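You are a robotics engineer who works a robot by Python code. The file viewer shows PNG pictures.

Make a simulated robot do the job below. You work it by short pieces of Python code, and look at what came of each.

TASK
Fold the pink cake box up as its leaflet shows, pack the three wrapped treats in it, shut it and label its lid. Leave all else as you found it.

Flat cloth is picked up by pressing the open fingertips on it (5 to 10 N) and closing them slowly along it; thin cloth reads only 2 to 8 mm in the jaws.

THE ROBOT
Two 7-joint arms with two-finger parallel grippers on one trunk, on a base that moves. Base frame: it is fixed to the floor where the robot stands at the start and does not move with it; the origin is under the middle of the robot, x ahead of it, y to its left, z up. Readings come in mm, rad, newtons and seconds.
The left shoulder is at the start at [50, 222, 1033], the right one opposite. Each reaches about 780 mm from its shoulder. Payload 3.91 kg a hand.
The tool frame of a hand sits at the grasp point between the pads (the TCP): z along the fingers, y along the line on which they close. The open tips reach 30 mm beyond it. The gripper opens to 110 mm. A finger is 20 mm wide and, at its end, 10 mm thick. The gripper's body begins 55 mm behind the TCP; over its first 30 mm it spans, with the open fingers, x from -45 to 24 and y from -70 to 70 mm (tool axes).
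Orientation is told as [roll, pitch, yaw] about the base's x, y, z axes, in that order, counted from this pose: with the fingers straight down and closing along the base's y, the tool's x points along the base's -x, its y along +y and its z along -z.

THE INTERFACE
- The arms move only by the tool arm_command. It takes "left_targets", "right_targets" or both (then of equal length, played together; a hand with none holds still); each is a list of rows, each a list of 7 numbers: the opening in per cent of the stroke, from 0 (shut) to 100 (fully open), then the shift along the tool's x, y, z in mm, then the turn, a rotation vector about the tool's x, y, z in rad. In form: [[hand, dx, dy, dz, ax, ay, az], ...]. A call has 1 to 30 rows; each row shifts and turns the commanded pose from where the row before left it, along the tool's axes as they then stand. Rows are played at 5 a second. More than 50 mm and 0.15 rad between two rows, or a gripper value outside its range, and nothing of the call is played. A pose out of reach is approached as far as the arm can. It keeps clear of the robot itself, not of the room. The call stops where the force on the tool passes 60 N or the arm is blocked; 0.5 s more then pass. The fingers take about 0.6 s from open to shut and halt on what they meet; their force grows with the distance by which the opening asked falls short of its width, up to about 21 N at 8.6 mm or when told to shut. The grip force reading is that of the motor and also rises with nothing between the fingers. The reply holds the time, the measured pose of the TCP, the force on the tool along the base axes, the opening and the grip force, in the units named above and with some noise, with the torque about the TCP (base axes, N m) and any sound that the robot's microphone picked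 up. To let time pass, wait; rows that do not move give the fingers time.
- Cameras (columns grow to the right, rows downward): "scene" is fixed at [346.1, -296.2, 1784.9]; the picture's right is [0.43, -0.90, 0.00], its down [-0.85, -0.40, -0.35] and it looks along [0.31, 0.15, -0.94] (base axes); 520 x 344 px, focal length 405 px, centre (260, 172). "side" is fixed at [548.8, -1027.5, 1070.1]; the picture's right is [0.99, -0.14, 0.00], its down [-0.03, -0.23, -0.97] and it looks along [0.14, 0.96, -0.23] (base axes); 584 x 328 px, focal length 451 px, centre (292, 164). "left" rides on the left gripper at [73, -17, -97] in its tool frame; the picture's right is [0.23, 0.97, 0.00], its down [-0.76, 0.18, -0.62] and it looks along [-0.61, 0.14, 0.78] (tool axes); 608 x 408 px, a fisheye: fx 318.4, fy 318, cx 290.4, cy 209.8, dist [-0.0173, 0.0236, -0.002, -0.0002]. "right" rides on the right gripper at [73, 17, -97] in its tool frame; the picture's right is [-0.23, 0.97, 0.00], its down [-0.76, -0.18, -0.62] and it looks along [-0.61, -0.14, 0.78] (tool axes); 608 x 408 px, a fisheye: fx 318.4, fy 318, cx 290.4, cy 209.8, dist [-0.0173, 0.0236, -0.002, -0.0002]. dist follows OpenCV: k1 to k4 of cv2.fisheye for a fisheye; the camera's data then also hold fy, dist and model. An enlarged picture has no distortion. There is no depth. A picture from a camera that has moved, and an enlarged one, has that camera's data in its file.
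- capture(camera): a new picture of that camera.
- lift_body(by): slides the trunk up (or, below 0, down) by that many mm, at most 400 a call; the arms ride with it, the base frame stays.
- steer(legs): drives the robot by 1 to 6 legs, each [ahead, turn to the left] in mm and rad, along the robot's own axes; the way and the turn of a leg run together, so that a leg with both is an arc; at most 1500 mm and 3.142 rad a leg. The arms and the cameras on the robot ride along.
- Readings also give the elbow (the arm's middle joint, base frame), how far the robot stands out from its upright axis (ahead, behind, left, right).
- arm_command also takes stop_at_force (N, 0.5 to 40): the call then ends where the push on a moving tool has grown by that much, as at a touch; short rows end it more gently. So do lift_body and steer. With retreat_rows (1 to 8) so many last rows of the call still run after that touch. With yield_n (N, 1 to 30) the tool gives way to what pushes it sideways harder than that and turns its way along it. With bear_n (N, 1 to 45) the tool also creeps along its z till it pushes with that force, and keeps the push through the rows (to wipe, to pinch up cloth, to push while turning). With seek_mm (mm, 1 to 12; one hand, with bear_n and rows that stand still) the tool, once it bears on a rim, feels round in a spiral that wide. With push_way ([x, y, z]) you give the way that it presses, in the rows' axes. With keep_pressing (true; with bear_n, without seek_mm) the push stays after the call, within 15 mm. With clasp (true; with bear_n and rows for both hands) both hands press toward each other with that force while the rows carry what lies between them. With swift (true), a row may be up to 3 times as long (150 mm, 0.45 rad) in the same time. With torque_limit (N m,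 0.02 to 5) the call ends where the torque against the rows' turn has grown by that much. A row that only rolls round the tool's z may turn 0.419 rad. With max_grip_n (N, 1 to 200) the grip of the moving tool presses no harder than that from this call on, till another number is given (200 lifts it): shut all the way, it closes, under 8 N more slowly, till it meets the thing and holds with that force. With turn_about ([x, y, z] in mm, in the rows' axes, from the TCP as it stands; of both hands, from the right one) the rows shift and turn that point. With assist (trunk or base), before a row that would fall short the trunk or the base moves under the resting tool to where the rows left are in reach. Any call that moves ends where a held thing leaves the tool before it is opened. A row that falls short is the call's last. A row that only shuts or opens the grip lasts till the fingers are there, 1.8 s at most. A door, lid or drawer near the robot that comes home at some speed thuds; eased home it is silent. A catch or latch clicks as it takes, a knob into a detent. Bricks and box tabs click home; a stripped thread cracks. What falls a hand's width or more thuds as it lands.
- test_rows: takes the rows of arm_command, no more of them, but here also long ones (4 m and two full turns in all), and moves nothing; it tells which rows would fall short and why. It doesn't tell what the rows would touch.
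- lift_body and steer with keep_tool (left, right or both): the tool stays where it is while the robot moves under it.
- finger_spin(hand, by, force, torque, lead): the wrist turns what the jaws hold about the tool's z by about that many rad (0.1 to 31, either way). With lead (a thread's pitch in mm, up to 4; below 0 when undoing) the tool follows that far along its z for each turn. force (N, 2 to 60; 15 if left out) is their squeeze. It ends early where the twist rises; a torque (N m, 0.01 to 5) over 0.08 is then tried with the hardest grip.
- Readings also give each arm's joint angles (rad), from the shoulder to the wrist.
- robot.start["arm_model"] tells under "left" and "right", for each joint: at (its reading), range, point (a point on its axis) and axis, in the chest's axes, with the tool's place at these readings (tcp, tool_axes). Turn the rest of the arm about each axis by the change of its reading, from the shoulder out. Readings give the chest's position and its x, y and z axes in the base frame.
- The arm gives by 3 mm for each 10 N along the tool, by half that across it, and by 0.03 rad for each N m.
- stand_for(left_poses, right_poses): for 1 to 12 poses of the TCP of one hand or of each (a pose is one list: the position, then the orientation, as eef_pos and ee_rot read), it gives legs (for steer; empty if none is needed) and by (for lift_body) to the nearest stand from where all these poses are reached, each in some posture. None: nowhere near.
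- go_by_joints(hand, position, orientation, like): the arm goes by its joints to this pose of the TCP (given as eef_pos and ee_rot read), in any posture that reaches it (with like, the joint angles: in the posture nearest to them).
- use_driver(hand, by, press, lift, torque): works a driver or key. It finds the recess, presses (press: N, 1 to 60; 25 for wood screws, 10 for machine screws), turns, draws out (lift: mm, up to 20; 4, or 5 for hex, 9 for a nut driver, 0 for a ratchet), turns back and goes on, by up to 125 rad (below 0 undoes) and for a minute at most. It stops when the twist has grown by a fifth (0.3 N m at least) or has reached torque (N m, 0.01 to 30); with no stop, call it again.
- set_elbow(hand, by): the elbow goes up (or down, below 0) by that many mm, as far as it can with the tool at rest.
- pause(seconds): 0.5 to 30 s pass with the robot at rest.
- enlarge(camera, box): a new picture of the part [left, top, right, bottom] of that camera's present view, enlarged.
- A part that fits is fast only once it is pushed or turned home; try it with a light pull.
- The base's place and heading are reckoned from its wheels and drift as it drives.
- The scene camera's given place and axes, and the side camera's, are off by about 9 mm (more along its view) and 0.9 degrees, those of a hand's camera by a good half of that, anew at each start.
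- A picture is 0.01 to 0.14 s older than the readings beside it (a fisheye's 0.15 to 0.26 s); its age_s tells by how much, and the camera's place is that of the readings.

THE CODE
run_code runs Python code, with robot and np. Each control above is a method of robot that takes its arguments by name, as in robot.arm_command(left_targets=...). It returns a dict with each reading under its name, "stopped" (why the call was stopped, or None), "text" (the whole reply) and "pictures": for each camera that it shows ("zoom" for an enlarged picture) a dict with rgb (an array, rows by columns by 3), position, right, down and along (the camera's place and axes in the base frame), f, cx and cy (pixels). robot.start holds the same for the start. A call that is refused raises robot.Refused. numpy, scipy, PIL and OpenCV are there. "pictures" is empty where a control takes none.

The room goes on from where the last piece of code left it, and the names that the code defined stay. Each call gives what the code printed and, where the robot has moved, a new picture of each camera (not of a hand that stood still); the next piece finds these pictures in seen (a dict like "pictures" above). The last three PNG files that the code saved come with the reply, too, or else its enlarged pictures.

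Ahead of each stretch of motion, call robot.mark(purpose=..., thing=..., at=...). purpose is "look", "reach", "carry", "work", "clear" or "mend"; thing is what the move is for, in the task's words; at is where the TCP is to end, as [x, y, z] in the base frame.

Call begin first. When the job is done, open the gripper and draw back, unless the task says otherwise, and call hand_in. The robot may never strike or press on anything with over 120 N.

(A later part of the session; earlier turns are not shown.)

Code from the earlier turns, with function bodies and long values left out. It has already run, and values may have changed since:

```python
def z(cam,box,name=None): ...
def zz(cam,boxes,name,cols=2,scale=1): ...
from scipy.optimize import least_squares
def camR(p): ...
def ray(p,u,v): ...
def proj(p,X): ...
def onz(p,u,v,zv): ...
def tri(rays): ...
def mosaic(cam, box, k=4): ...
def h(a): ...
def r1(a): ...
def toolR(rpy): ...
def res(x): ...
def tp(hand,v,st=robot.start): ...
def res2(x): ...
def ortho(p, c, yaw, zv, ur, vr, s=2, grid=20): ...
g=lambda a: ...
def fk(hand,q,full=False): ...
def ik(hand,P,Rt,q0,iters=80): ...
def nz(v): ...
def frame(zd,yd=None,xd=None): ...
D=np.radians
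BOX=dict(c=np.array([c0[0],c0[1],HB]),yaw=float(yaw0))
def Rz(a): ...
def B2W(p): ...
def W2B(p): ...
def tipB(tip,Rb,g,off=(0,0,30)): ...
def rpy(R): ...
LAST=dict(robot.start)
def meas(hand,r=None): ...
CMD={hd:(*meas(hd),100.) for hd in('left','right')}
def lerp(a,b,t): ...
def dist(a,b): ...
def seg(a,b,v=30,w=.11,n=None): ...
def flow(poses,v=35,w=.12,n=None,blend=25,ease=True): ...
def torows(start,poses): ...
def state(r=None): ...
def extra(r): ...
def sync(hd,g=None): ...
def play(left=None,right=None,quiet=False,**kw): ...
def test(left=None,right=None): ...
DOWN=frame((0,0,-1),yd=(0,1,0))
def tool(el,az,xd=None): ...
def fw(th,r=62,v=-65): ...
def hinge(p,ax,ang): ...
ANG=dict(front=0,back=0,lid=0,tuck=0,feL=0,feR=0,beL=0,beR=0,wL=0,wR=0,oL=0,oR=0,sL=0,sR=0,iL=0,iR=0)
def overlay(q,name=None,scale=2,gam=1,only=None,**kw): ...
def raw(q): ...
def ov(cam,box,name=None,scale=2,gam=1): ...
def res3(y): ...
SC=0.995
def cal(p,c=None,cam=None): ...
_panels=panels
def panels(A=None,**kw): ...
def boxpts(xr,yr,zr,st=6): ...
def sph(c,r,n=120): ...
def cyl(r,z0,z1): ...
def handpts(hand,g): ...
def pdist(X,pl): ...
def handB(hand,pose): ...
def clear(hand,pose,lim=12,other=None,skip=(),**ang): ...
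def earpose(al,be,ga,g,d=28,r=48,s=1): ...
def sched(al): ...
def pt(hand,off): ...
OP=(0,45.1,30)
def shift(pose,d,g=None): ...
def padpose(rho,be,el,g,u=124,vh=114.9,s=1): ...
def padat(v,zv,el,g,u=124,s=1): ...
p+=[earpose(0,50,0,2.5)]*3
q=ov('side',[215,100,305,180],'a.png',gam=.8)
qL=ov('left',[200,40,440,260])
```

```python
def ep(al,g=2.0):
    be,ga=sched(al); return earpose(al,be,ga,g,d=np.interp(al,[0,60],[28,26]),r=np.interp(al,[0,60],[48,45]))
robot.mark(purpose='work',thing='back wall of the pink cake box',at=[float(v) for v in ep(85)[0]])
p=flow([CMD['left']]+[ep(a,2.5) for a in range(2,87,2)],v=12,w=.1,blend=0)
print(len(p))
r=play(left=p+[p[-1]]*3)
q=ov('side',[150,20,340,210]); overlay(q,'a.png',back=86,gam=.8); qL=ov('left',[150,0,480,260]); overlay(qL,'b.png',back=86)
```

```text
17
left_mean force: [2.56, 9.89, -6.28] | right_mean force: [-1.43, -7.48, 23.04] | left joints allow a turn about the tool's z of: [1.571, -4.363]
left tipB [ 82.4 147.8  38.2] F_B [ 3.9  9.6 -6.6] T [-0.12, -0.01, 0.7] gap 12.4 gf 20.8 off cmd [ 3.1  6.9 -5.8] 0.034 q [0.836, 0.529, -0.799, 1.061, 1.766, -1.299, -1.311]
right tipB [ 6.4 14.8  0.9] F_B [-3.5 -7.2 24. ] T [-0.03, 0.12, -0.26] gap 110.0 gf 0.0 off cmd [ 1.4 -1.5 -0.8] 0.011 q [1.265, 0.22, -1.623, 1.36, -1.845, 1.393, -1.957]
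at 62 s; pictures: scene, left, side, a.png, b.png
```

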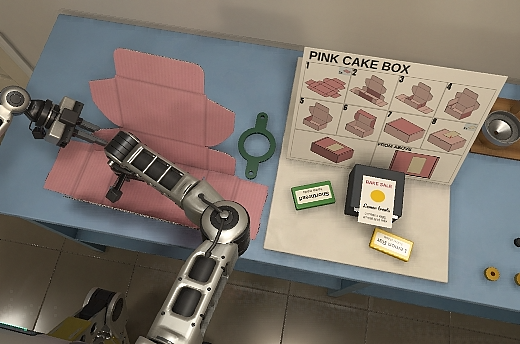

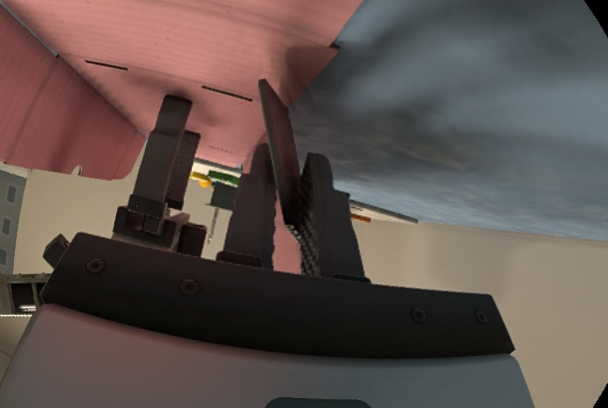

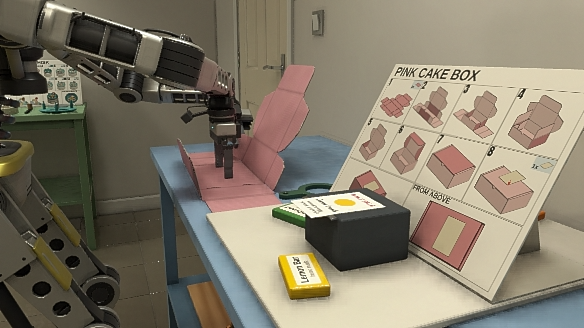

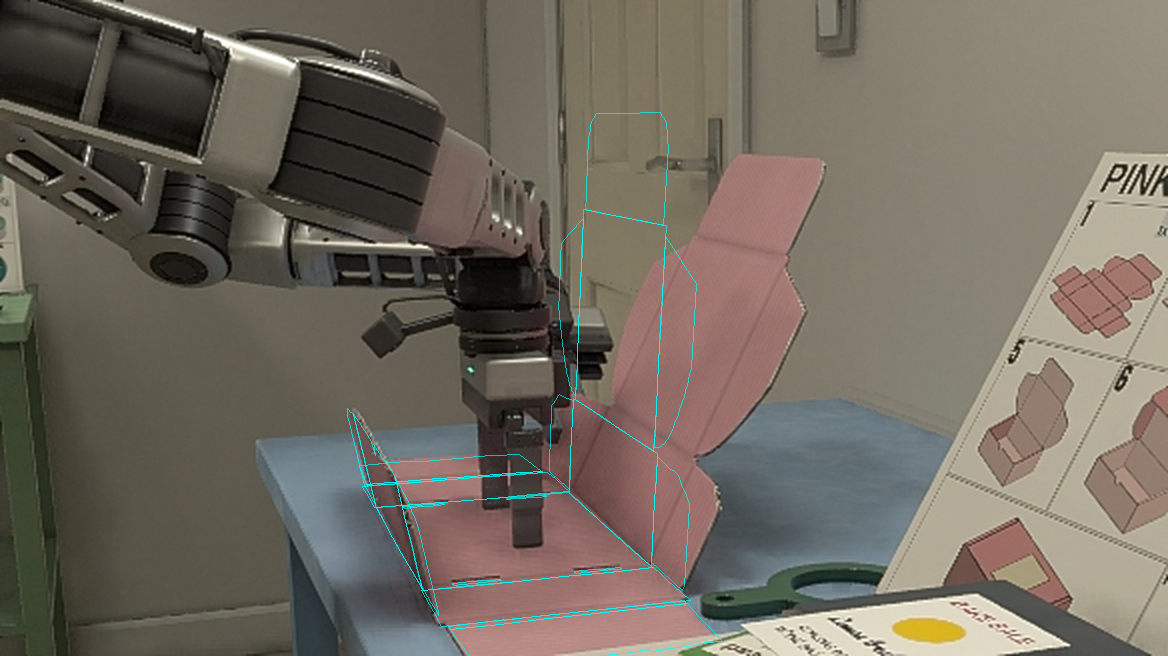

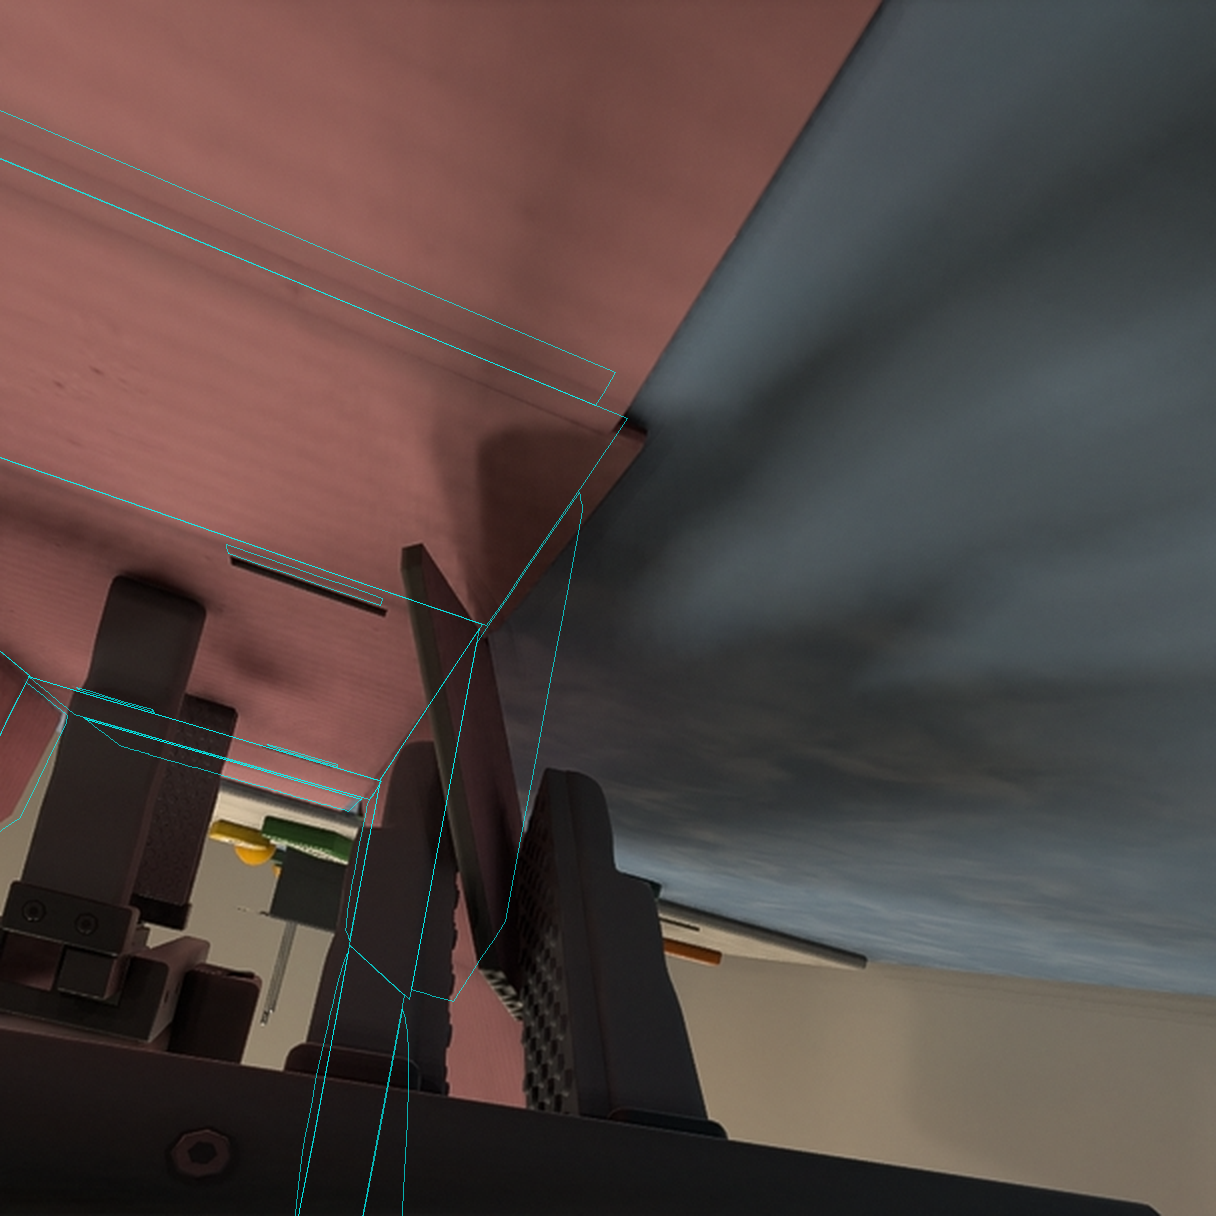

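```python
def mp(panel,u,v,zv=-1,**kw):
    T=_panels(**kw)[1][panel]; return (T@[u,v,zv,1])[:3]*SC
def fit(obs,free,box=(),apply=False,verbose=True,**fixed):
    "obs: (picture, px in the saved picture, its scale, panel, (u,v[,z]))"
    c_0,y_0=BOX['c'].copy(),BOX['yaw']; fr=list(free)
    def f(a):
        A={**fixed,**dict(zip(fr,a))}; b=dict(zip(box,a[len(fr):])); T=_panels(**A)[1]; r=[]
        for q,uv,sc,pn,m in obs:
            X=(T[pn]@[m[0],m[1],m[2] if len(m)>2 else -1,1])[:3]*SC
            X=c_0+Rz(y_0)@(Rz(D(b.get('yaw',0)))@X+[b.get('u',0),b.get('v',0),b.get('z',0)])
            r+=list((proj(q,X)-(np.array(uv)/sc-.5))/q['f']*np.linalg.norm(X-q['position']))
        return np.array(r)
    s=least_squares(f,np.r_[[free[k] for k in fr],np.zeros(len(box))].astype(float),loss='soft_l1')
    out=dict(zip(fr+list(box),np.round(s.x,1)))
    if verbose: print({k:float(v) for k,v in out.items()},'res mm',np.round(s.fun,1))
    if apply:
        b=dict(zip(box,s.x[len(fr):])); BOX['c']=c_0+Rz(y_0)@[b.get('u',0),b.get('v',0),b.get('z',0)]; BOX['yaw']=y_0+D(b.get('yaw',0)); ANG.update(dict(zip(fr,s.x[:len(fr)])))
    return out
q=ov('side',[150,20,340,210]); qL=ov('left',[150,0,480,260])
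fit([(q,(720,500),2,'beR',(137,-187.5)),(q,(684,590),2,'beR',(84,-187.5)),(q,(806,310),2,'wR',(274,-176)),(q,(788,258),2,'lid',(305,-107.5)),(q,(686,240),2,'lid',(305,107.5)),(q,(441,626),2,'oR',(-78,-197)),
(qL,(412,548),2,'beL',(80,184)),(qL,(490,965),2,'beL',(137,187.5)),(qL,(646,432),2,'oL',(78,197,0)),(qL,(386,612),2,'base',(56.5,112,0)),(qL,(232,560),2,'base',(25,112,0))],dict(back=65,lid=-4,beL=25),box=('u','v','yaw'))
P,R=meas('left'); print(W2B(P+30*R[:,2]),Rz(-BOX['yaw'])@R)
qS=ov('scene',[20,40,200,200],'a.png',scale=2.5)
```

```text
{'back': 64.3, 'lid': -0.9, 'beL': 21.4, 'u': 0.6, 'v': 0.5, 'yaw': -0.5} res mm [ 0.5  6.7  1.8 -2.3 -0.3  0.7 -0.5 -0.1  3.5 -2.8 -1.   0.4  0.  -2.2 -0.3 -0.3 -0.5  0.5  0.4 -0.7  0.3 -0.9]
[ 82.405 147.758  38.235] [[-0.107  0.994  0.015]
 [ 0.611  0.077 -0.788]
 [-0.785 -0.075 -0.616]]
at 62 s; pictures: a.png
```

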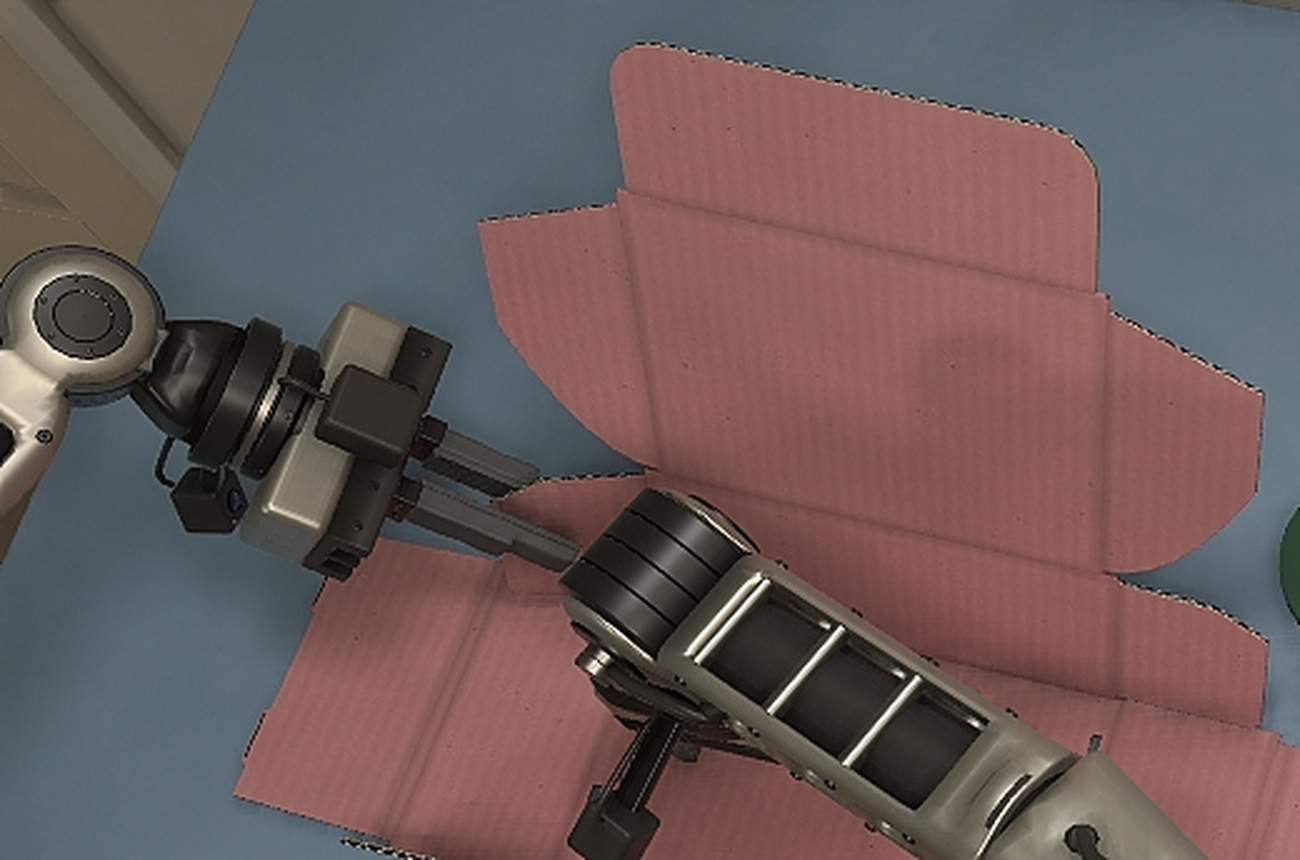

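```python
def ep2(al,g=2.5,ga=20,d=22,r=55): return earpose(al,np.interp(al,[64,90,140],[12,0,-18]),ga,g,d=d,r=r)
HOLD=CMD['right']; HOLD2=tipB((0,-246,1),tool(75,40),50)
for al in (68,76,85,95,105,120,130,140,145):
    be=np.interp(al,[64,90,140],[12,0,-18])
    print(al,clear('left',ep2(al),lim=16,other=HOLD if al<106 else HOLD2,back=al,beL=be,skip=('beL',)),'| R:',clear('right',HOLD if al<106 else HOLD2,back=al,lid=al/40))
test([ep2(a) for a in range(70,146,5)])
```

```text
68  | R: f+/table 4, f-/table 4
76  | R: f+/table 4, f-/table 4
85 cam/table 11 | R: f+/table 4, f-/table 4
95 cam/table 8 | R: f+/table 4, f-/table 4, wrist/lid -1, wrist/tuck -0
105 cam/table 8 | R: f+/table 4, f-/table 4, body/lid -1, wrist/lid -1, wrist/tuck 0
120 cam/table 13 | R: f+/table 1, f-/table 1
130  | R: f+/table 1, f-/table 1
140  | R: f+/table 1, f-/table 1
145 body/table 13 | R: f+/table 1, f-/table 1
left 16 every row is in reach
at 62 s; pictures: scene, side
```

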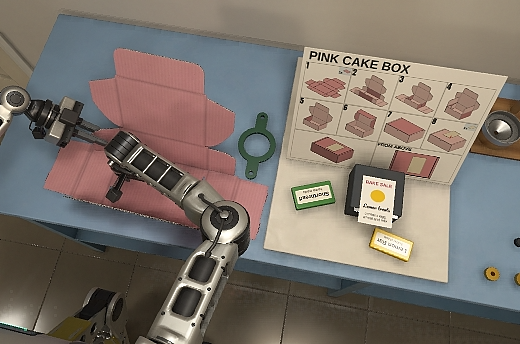

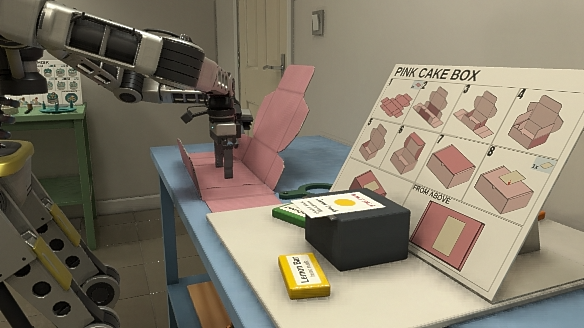

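```python
robot.mark(purpose='work',thing='back wall of the pink cake box',at=[float(v) for v in ep2(84)[0]])
p=flow([CMD['left'],ep2(74,ga=21),ep2(79,ga=21),ep2(84,ga=21)],v=9,w=.07,blend=4); print(len(p))
r=play(left=p+[p[-1]]*3)
q=ov('side',[150,20,340,210]); overlay(q,'a.png',back=80,gam=.8); qL=ov('left',[150,0,480,260]); overlay(qL,'b.png',back=80,beL=5)
qS=ov('scene',[20,40,200,200],'c.png',scale=2.5)
```

```text
9
left_mean force: [2.06, 6.46, -8.65] | right_mean force: [-0.71, -7.48, 23.2] | left joints allow a turn about the tool's z of: [1.396, -4.712]
left tipB [ 85.4 143.5  48. ] F_B [ 3.6  6.6 -9.1] T [0.19, 0.04, 0.32] gap 5.5 gf 6.1 off cmd [ 3.6  6.5 -5.4] 0.026 q [0.771, 0.456, -0.651, 0.88, 1.95, -1.377, -1.511]
right tipB [ 8.1 14.4  1.3] F_B [-2.9 -6.6 22.8] T [0.01, 0.12, -0.27] gap 109.9 gf 0.1 off cmd [ 3.  -1.8 -0.4] 0.014 q [1.265, 0.22, -1.623, 1.358, -1.847, 1.393, -1.953]
at 65 s; pictures: scene, left, side, a.png, b.png, c.png
```

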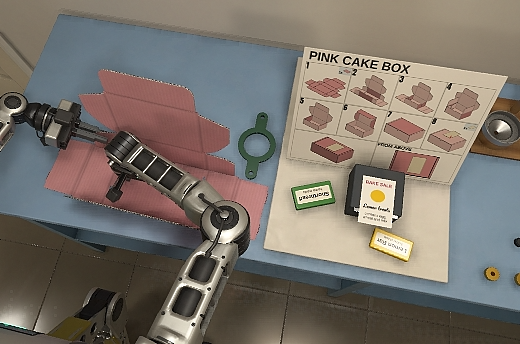

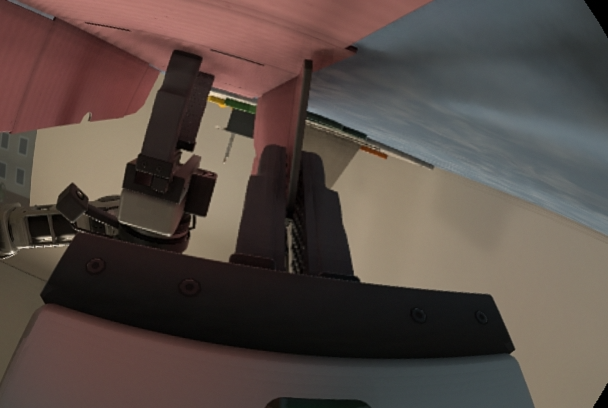

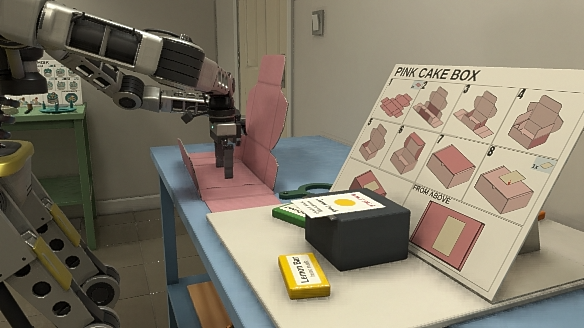

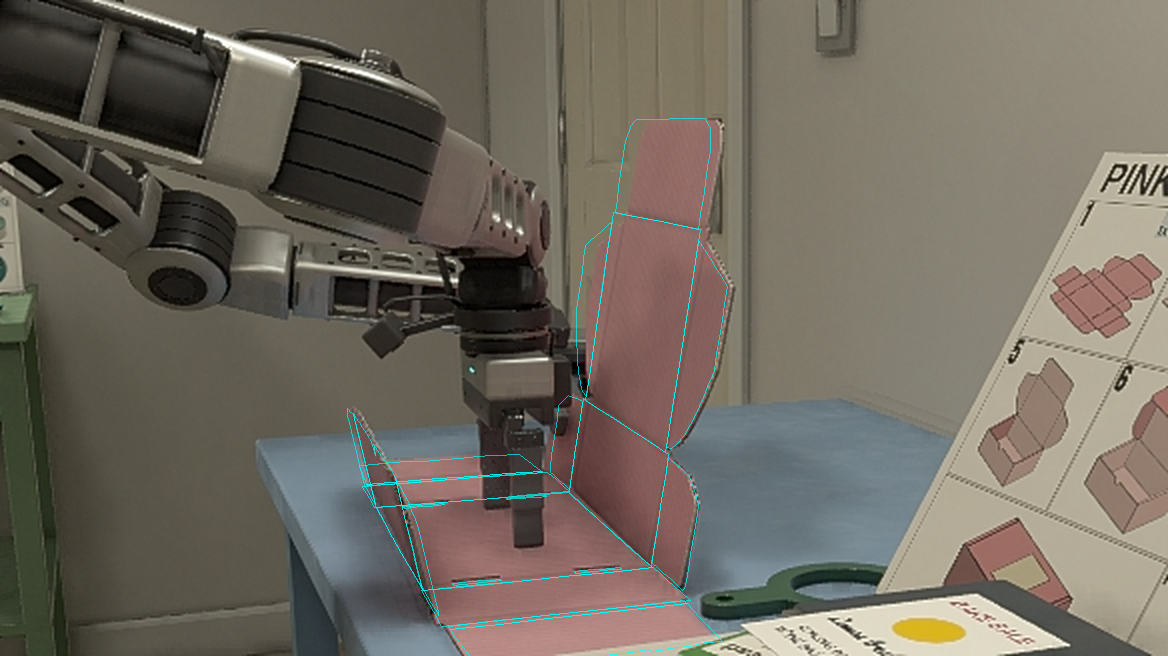

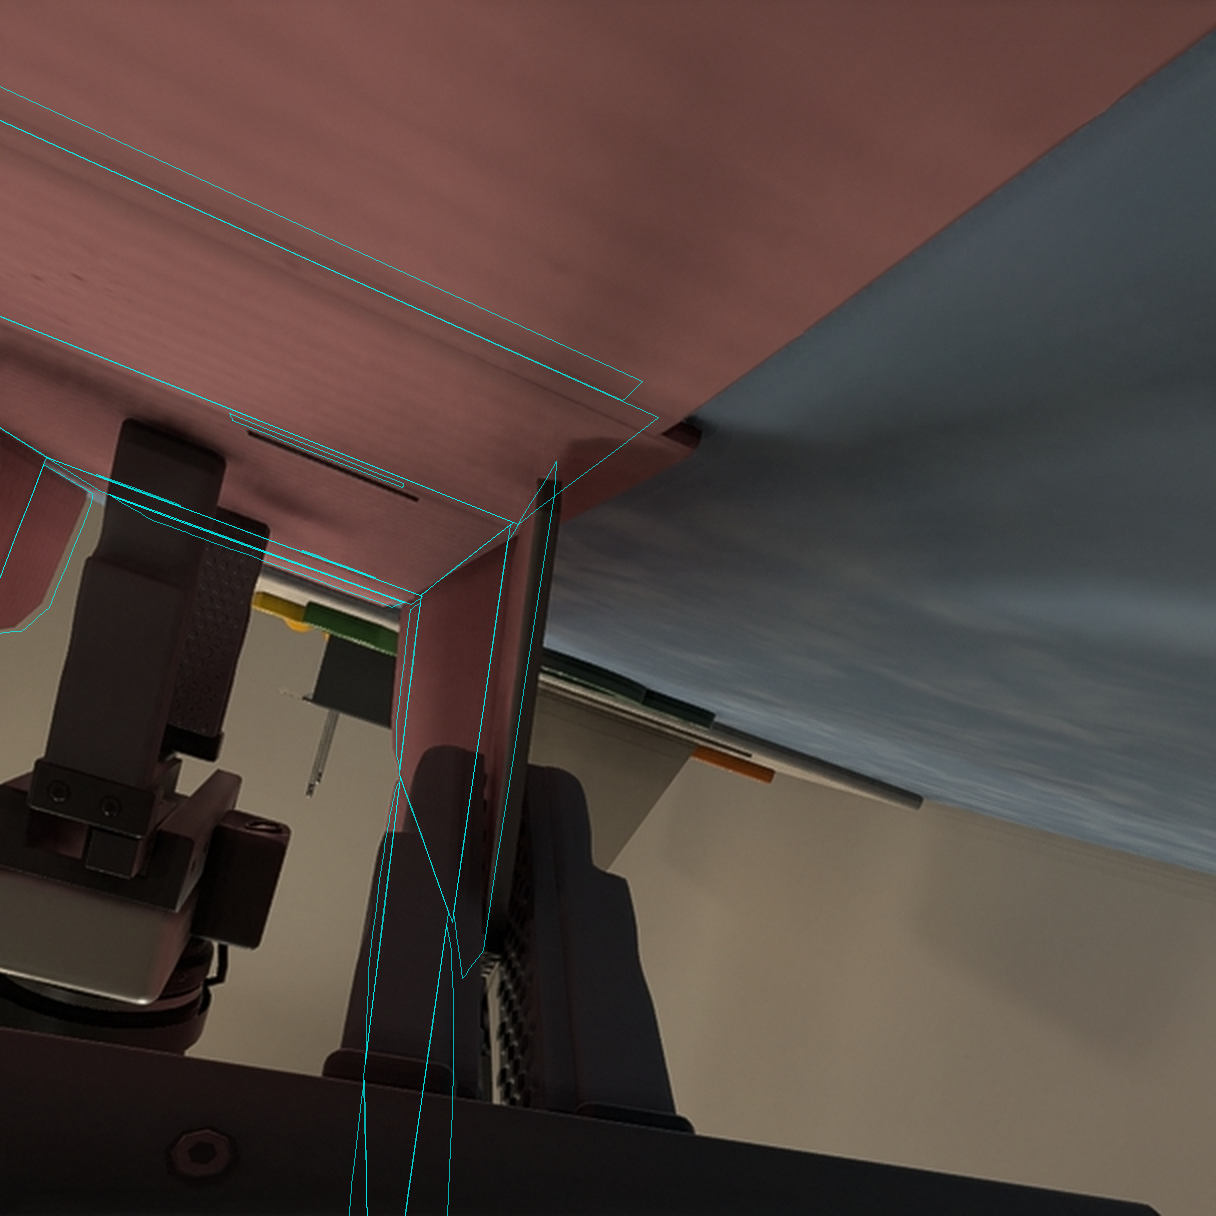

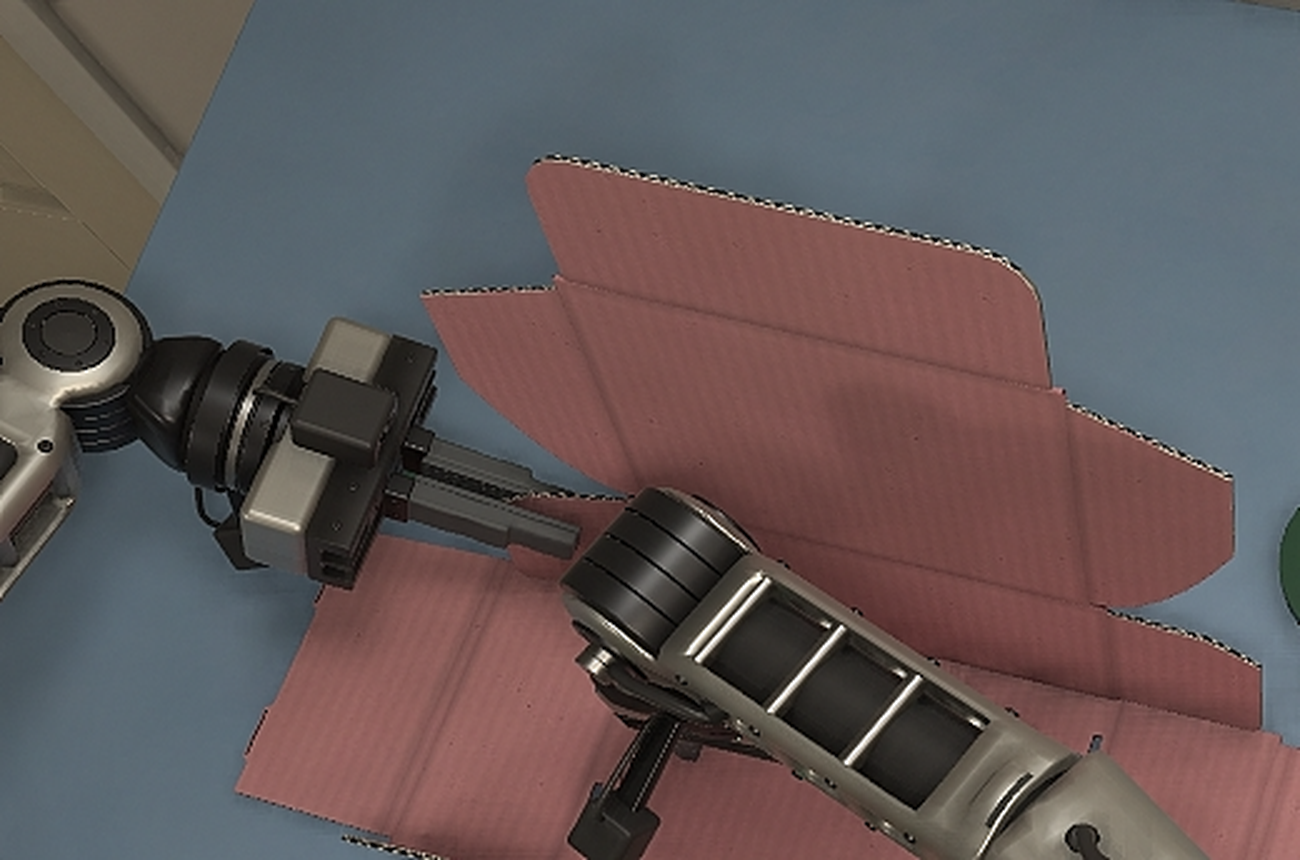

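```python
P,R=meas('left'); tb=W2B(P+30*R[:,2]); rr=np.hypot(tb[0]-76.6,tb[2]+1); print(tb,rr)
GD,GR,GG=tb[1]-114.9,rr-0.5,21.
def ep3(al,g=0): return earpose(al,np.interp(al,[64,90,140],[12,0,-18]),GG,g,d=GD,r=GR)
for al in(85,95,105,120,135,142): print(al,clear('left',ep3(al),lim=12,back=al,beL=np.interp(al,[64,90,140],[12,0,-18]),skip=('beL',)))
HOLD2=tipB((0,-248,2.6),tool(75,40),50)
Rp=flow([CMD['right'],tipB((0,12,45),DOWN,90),tipB((-3,-130,70),tool(85,20),65),shift(HOLD2,(0,0,45)),shift(HOLD2,(0,0,8))],v=38)
for ps in Rp: print(clear('right',ps,back=82),end=' / ')
test(None,Rp)
```

```text
[ 85.406 143.538  47.951] 49.73686900062796
85 cam/table 8
95 cam/table 5
105 cam/table 5
120 cam/table 11
135 
142 
 /  /  /  /  /  /  /  /  /  / f+/table 10, f-/table 10 / right 11 every row is in reach
at 65 s; pictures: scene, side
```

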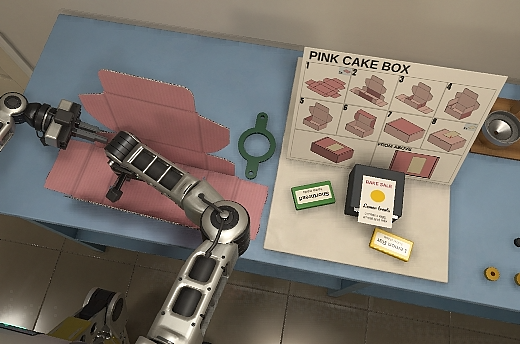

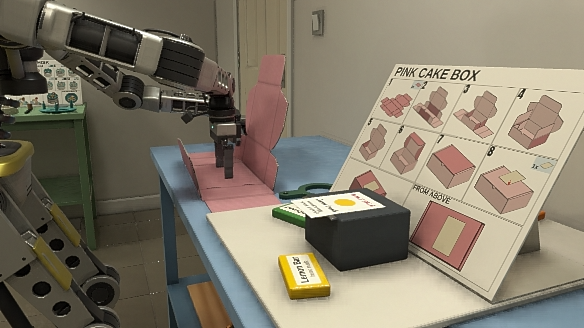

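```python
GG=23.; GR-=1
robot.mark(purpose='work',thing='crease the back wall of the pink cake box',at=[float(v) for v in ep3(136)[0]])
r=play(left=seg(CMD['left'],ep3(83,2.5),n=2)+[ep3(83,0)]*2)
Rp=flow([CMD['right'],tipB((0,12,50),DOWN,90),tipB((-3,-130,75),tool(85,20),65),shift(HOLD2,(0,0,50)),shift(HOLD2,(0,0,22))],v=38)
Lp=[ep3(83)]*7+flow([ep3(a) for a in range(83,126,2)],v=9,w=.075,blend=0)
r=play(Lp+[Lp[-1]]*3,Rp)
q=ov('side',[110,40,300,220]); overlay(q,'a.png',back=122,gam=.8); qL=ov('left',[150,0,480,260]); overlay(qL,'b.png',back=122,beL=-10)
```

```text
left_mean force: [2.58, -0.68, 1.82] | right_mean force: [0.27, -5.71, 22.49] | left joints allow a turn about the tool's z of: [1.396, -4.712]
left tipB [ 82.8 144.2  48. ] F_B [ 1.5 -0.9  1.7] T [-0.17, 0.02, 0.13] gap 2.6 gf 21.2 off cmd [1.7 0.8 0.6] 0.014 q [0.782, 0.456, -0.658, 0.869, 1.944, -1.389, -1.504]
right tipB [ 7.9 14.5  1.3] F_B [-0.7 -6.6 22.2] T [-0.08, 0.14, -0.29] gap 109.9 gf 0.0 off cmd [ 2.8 -1.8 -0.4] 0.015 q [1.265, 0.218, -1.625, 1.354, -1.847, 1.393, -1.953]
right hand out of reach, approached as far as the arm can: row 10 (row 10: joint 3, 7 at its end (1 is at the shoulder); short by 10.0 mm and 0.017 rad) | left joints allow a turn about the tool's z of: [1.222, -4.887] | right joints allow a turn about the tool's z of: [5.934, 0.0]
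left tipB [ 76.9 146.5  47.2] F_B [-1.6  1.9  5.7] T [-0.27, 0.18, -0.01] gap 2.6 gf 21.6 off cmd [24.7  4.5  3.4] 0.616 q [0.768, 0.473, -0.67, 0.894, 1.967, -1.388, -1.677]
right tipB [  -3.4 -246.2   20.5] F_B [-0.9  0.2 -0.4] T [-0.04, -0.01, -0.03] gap 54.7 gf 0.1 off cmd [-3.6  2.1 -4.1] 0.013 q [1.916, 0.932, -2.519, 1.829, -1.569, 0.621, -3.007]
at 71 s; pictures: scene, right, left, side, a.png, b.png
```

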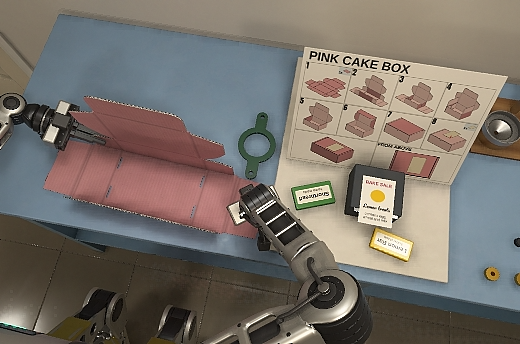

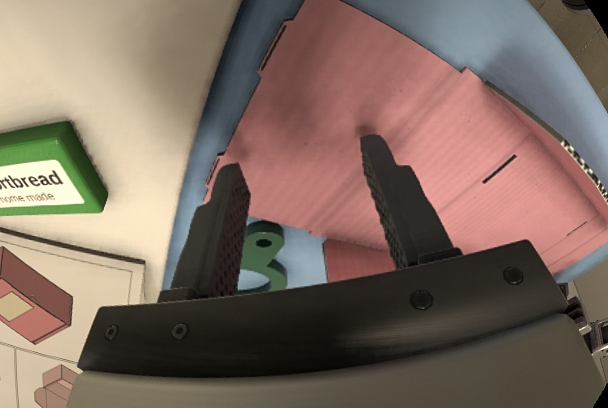

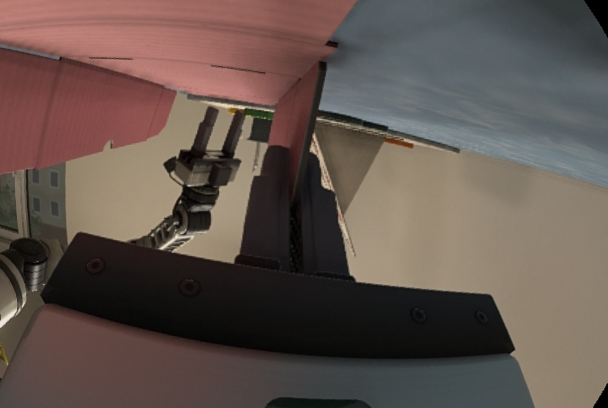

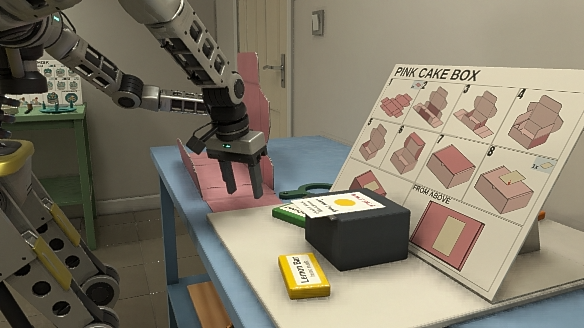

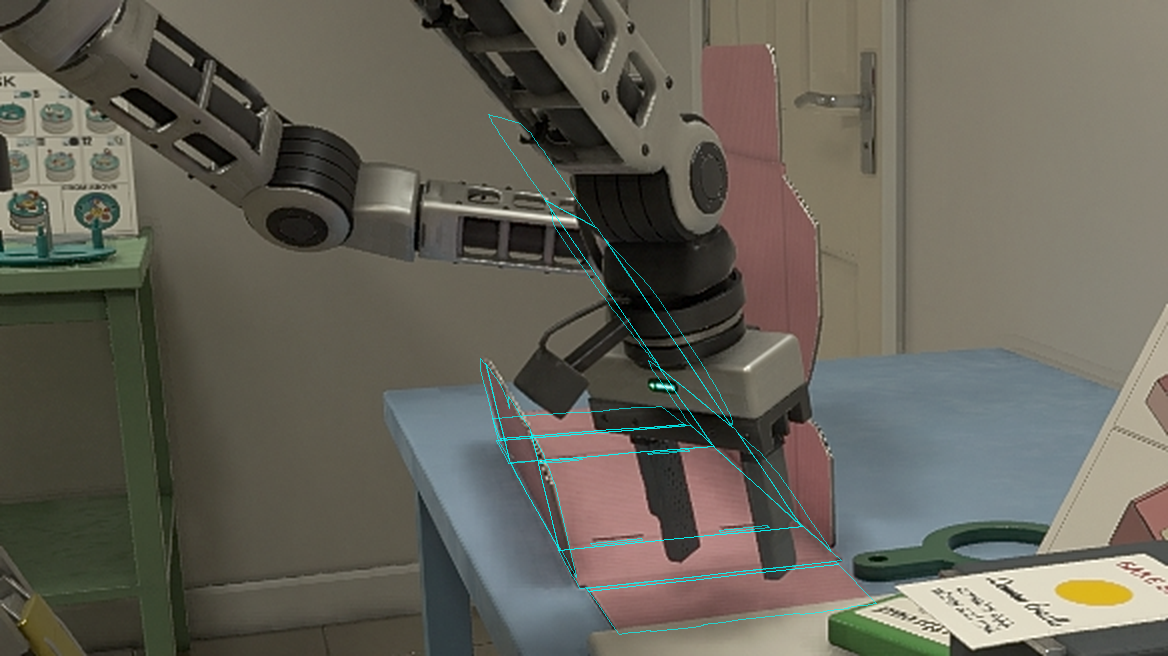

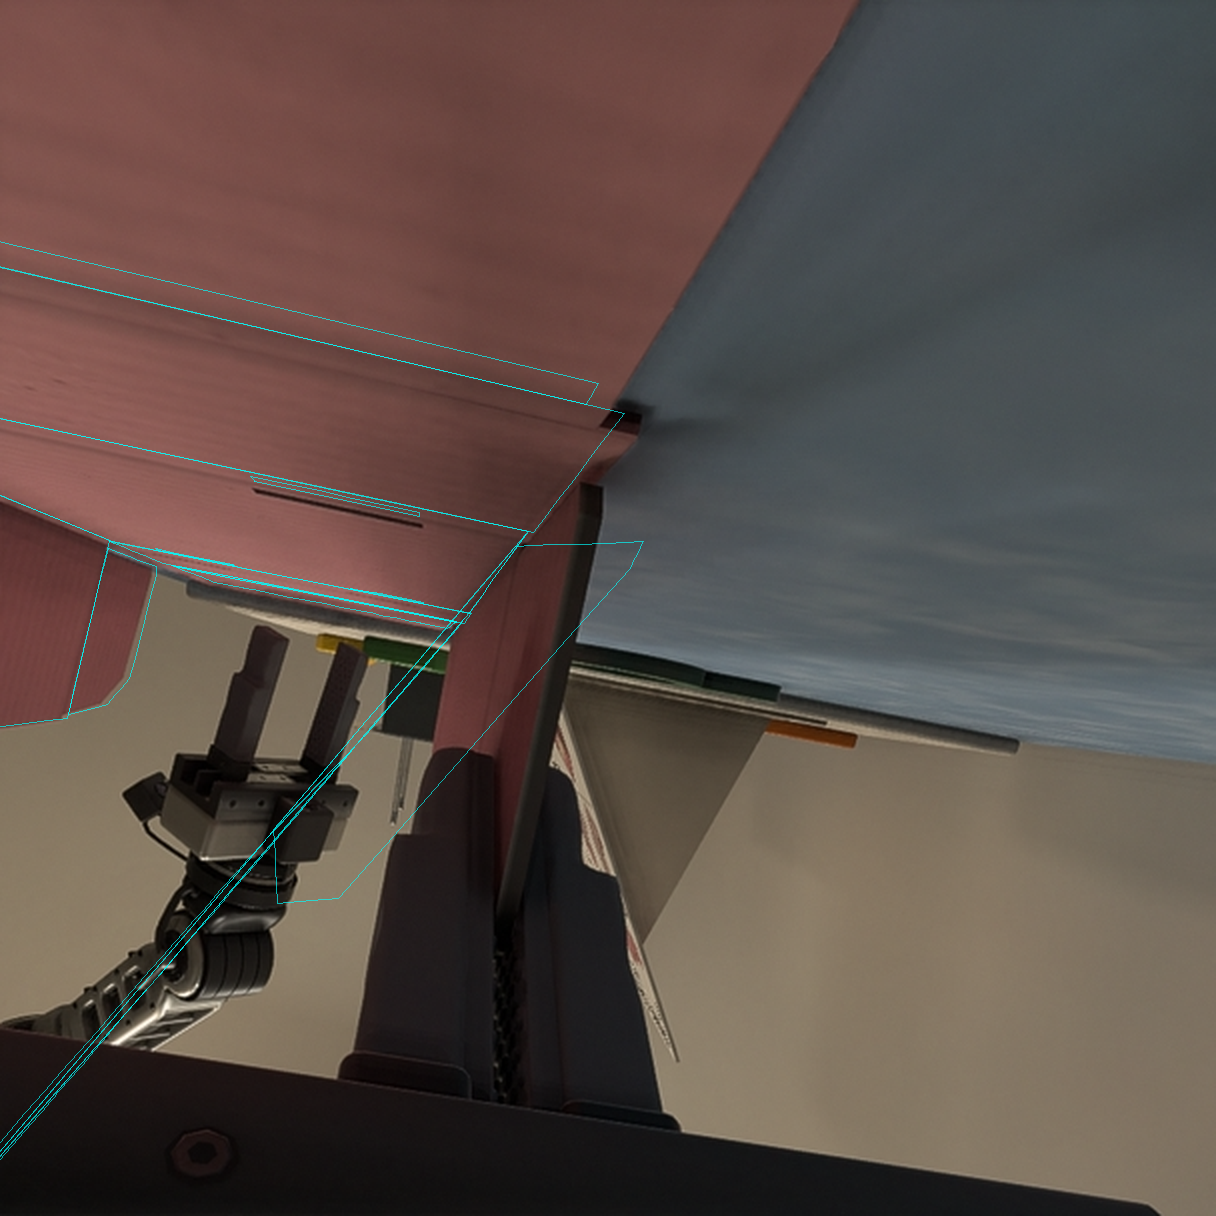

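```python
CMD['left']=Lp[9]; sync('right')
def play(left=None,right=None,quiet=False,**kw):
    n=max(len(left or []),len(right or [])); tr={hd:p+[p[-1]]*(n-len(p)) for hd,p in(('left',left),('right',right)) if p}
    for i in range(0,n,30):
        args={hd+'_targets':torows(CMD[hd],p[i:i+30]) for hd,p in tr.items()}
        r=robot.arm_command(**args,**kw); LAST.update(r)
        for hd,p in tr.items(): CMD[hd]=p[i:i+30][-1]
        extra(r); short='out of reach' in r['text']
        if r['stopped'] or short or 'bear_n' in kw or 'yield_n' in kw:
            for hd in tr: sync(hd)
        if r['stopped'] or short: print('STOPPED',r['stopped'],'short' if short else ''); break
    if not quiet: state()
    return r
HOLD2=tipB((0,-250,2.6),tool(75,22),40)
Lp=flow([CMD['left']]+[ep3(a) for a in range(94,127,2)],v=9,w=.075,blend=0)
Rp=flow([CMD['right'],shift(HOLD2,(0,-8,14))],n=6)
for al in (100,115,130,142): print(clear('right',Rp[-1],back=al,lid=3))
r=play(Lp+[Lp[-1]]*3,Rp)
q=ov('side',[110,40,300,220]); overlay(q,'a.png',back=122,gam=.8); qL=ov('left',[150,0,480,260]); overlay(qL,'b.png',back=122,beL=-10)
```

```text
left_mean force: [-0.67, -0.2, 2.65] | right_mean force: [-0.01, -0.27, -0.4] | left joints allow a turn about the tool's z of: [0.873, -5.585] | right joints allow a turn about the tool's z of: [5.585, -0.349]
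left tipB [ 56.3 144.2  42.5] F_B [-0.7  0.1  1.9] T [-0.31, 0.08, -0.09] gap 2.6 gf 20.8 off cmd [3.  1.5 0.5] 0.014 q [0.627, 0.548, -0.604, 1.166, 1.871, -1.279, -2.162]
right tipB [   1.2 -258.6   16.4] F_B [-0.3 -0.4 -0.8] T [-0.01, -0.03, -0.02] gap 44.0 gf 0.1 off cmd [ 1.2 -0.6 -0.2] 0.002 q [1.791, 1.016, -2.335, 1.847, -1.77, 0.752, -2.616]
at 73 s; pictures: scene, right, left, side, a.png, b.png
```

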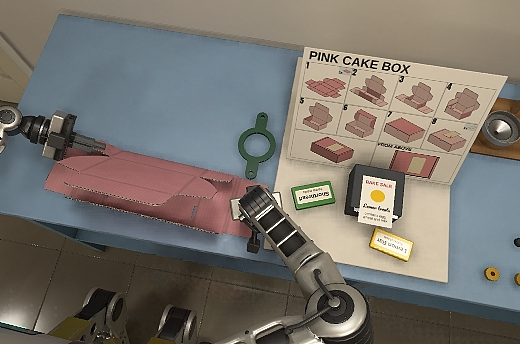

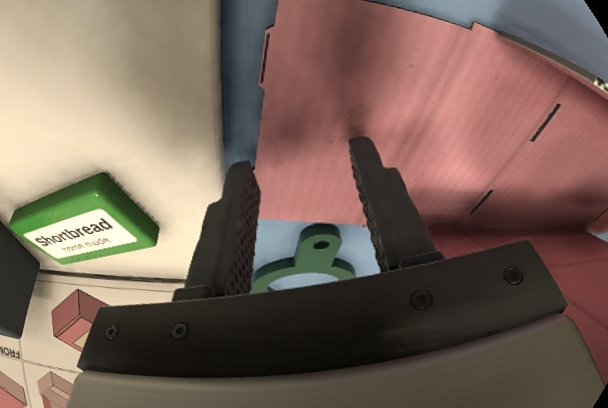

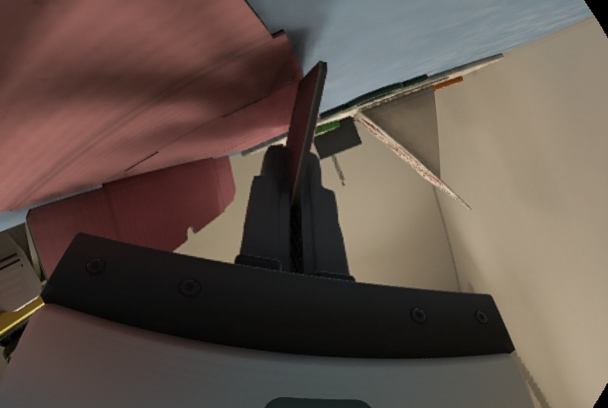

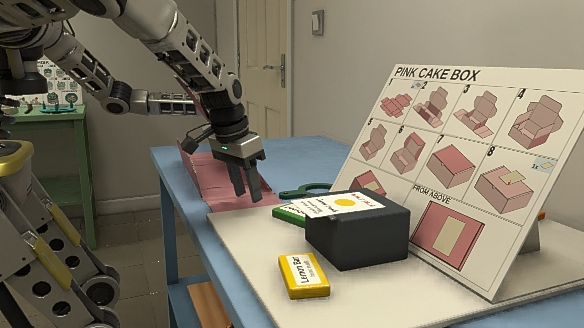

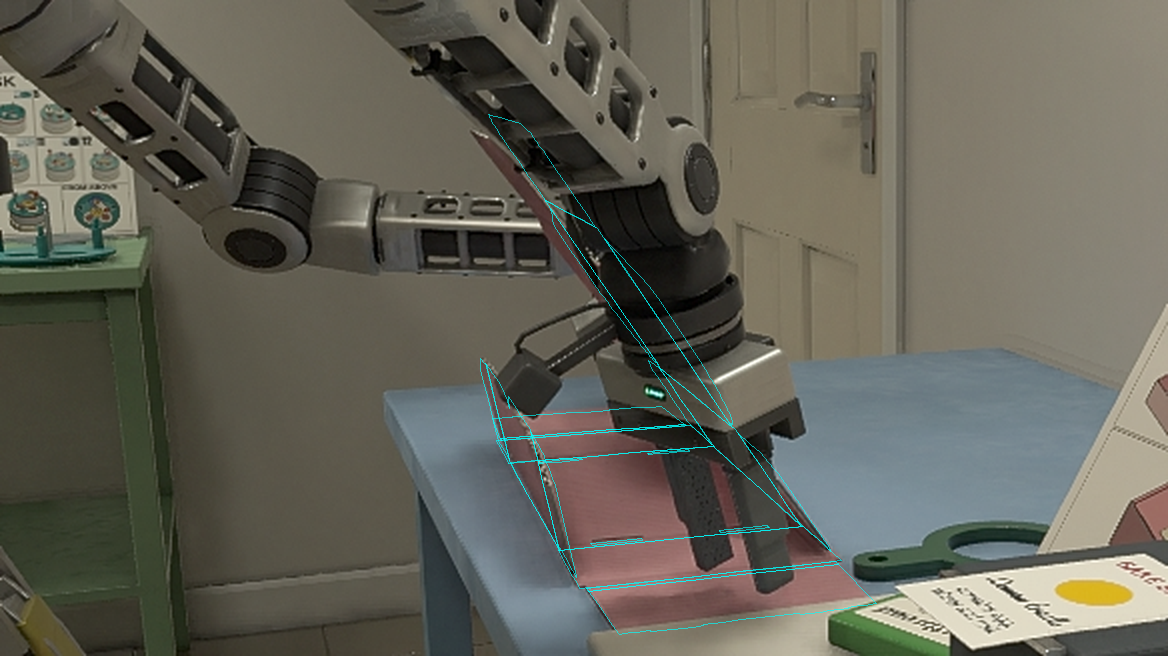

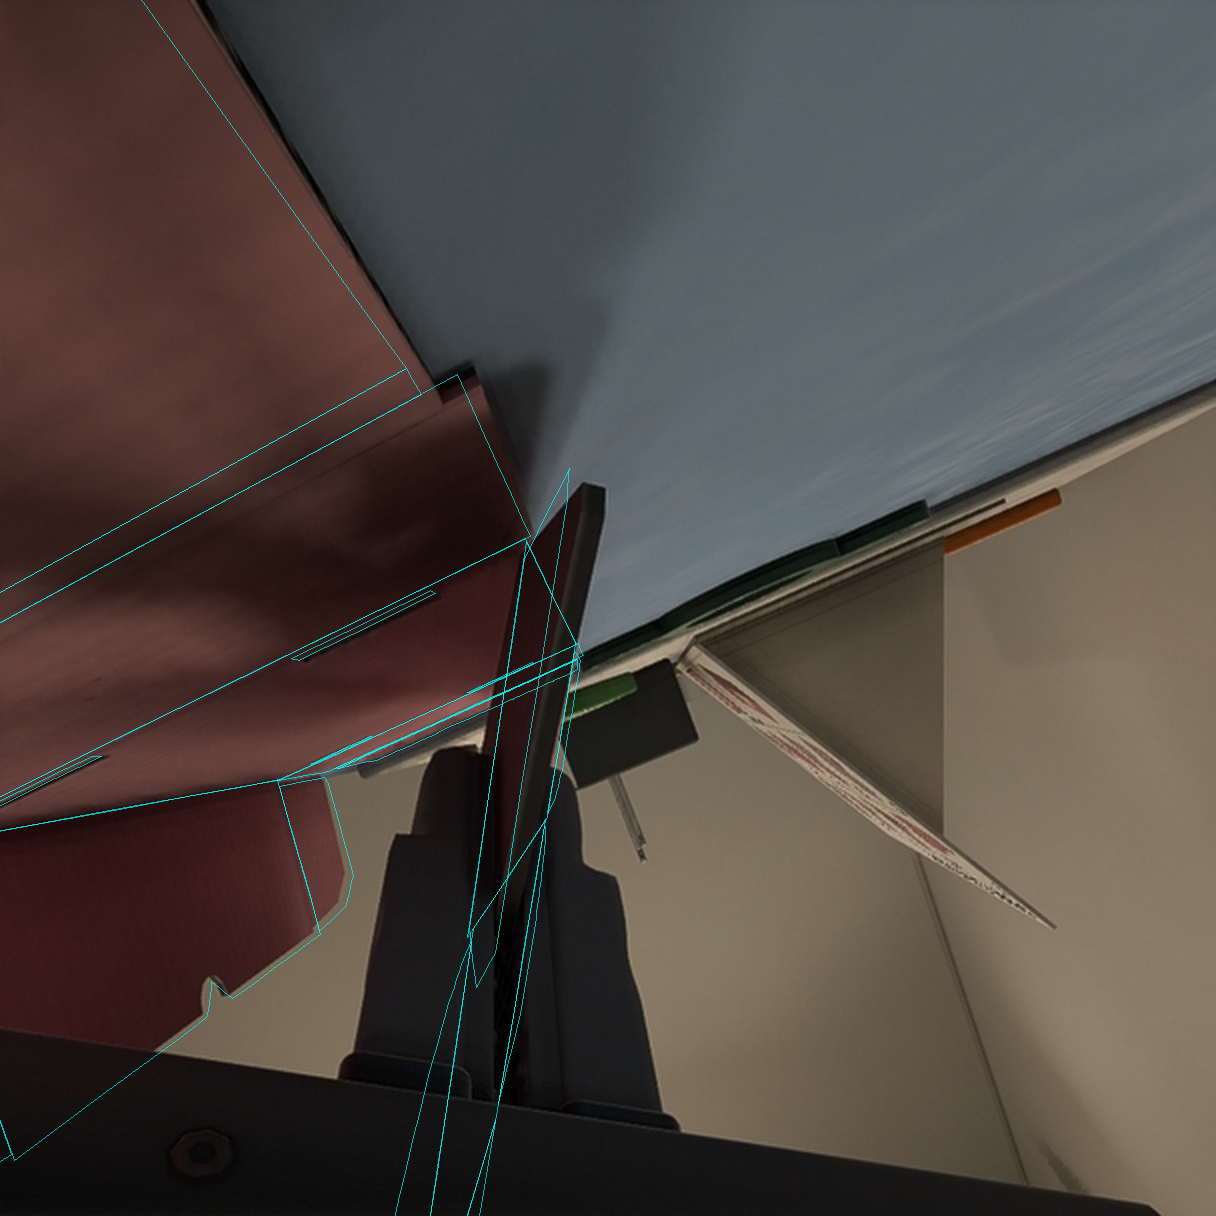

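```python
def mom(hand,pB,ax,r=None):
    r=r or LAST; P,R=meas(hand,r); Z=Rz(BOX['yaw']); F=np.array(r.get(hand+'_mean force',r[hand+'_contact_force']))@Z; T=np.array(r[hand+'_ft_torque'])@Z
    return float((T+np.cross((W2B(P)-pB)/1000,F))@np.array(ax))
print(clear('left',ep3(144),back=144,beL=-18,skip=('beL',)))
r=play(left=flow([CMD['left']]+[ep3(a) for a in range(128,145,2)],v=6,w=.05,blend=0)+[ep3(144)]*4)
print('M',mom('left',np.array([76.6,0,-1]),(0,1,0),r))
for s in(3,5,8):
    r=robot.pause(seconds=s); LAST.update(r); print('M',mom('left',np.array([76.6,0,-1]),(0,1,0),r))
state()
q=ov('side',[110,40,300,220]); overlay(q,'a.png',back=142,lid=3,gam=.8); qL=ov('left',[150,0,480,260]); overlay(qL,'b.png',back=142,beL=-18,gam=.7)
qR=ov('right',[380,80,608,320]); overlay(qR,'c.png',back=142,gam=.7)
```

```text
left_mean force: [-0.33, -0.63, 6.2] | right_mean force: [-0.07, 0.17, -0.17] | left joints allow a turn about the tool's z of: [0.524, -5.76]
left tipB [ 44.5 143.9  35.5] F_B [-0.9 -1.3  6.2] T [-0.31, 0.22, 0.1] gap 2.8 gf 20.7 off cmd [1.6 1.9 0.7] 0.018 q [0.517, 0.609, -0.583, 1.34, 1.824, -1.134, -2.402]
right tipB [   0.9 -258.6   16.4] F_B [-0.3 -0.4  0.6] T [0.0, -0.02, -0.02] gap 44.0 gf 0.0 off cmd [ 0.9 -0.6 -0.2] 0.002 q [1.789, 1.014, -2.335, 1.845, -1.772, 0.75, -2.616]
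M 0.48288111739037065
M 0.4063279016598649
M 0.4295502553384912
M 0.42096285556692803
left tipB [ 44.2 144.   34.9] F_B [-0.1 -1.1  4.6] T [-0.26, 0.22, 0.08] gap 2.1 gf 21.4 off cmd [1.5 2.  0.2] 0.015 q [0.517, 0.609, -0.583, 1.34, 1.822, -1.134, -2.403]
right tipB [   1.1 -258.6   16.5] F_B [0.3 0.4 0.4] T [0.03, -0.01, 0.0] gap 44.0 gf 0.0 off cmd [ 1.  -0.6 -0.1] 0.003 q [1.789, 1.016, -2.335, 1.845, -1.772, 0.75, -2.616]
at 92 s; pictures: scene, left, side, a.png, b.png, c.png
```

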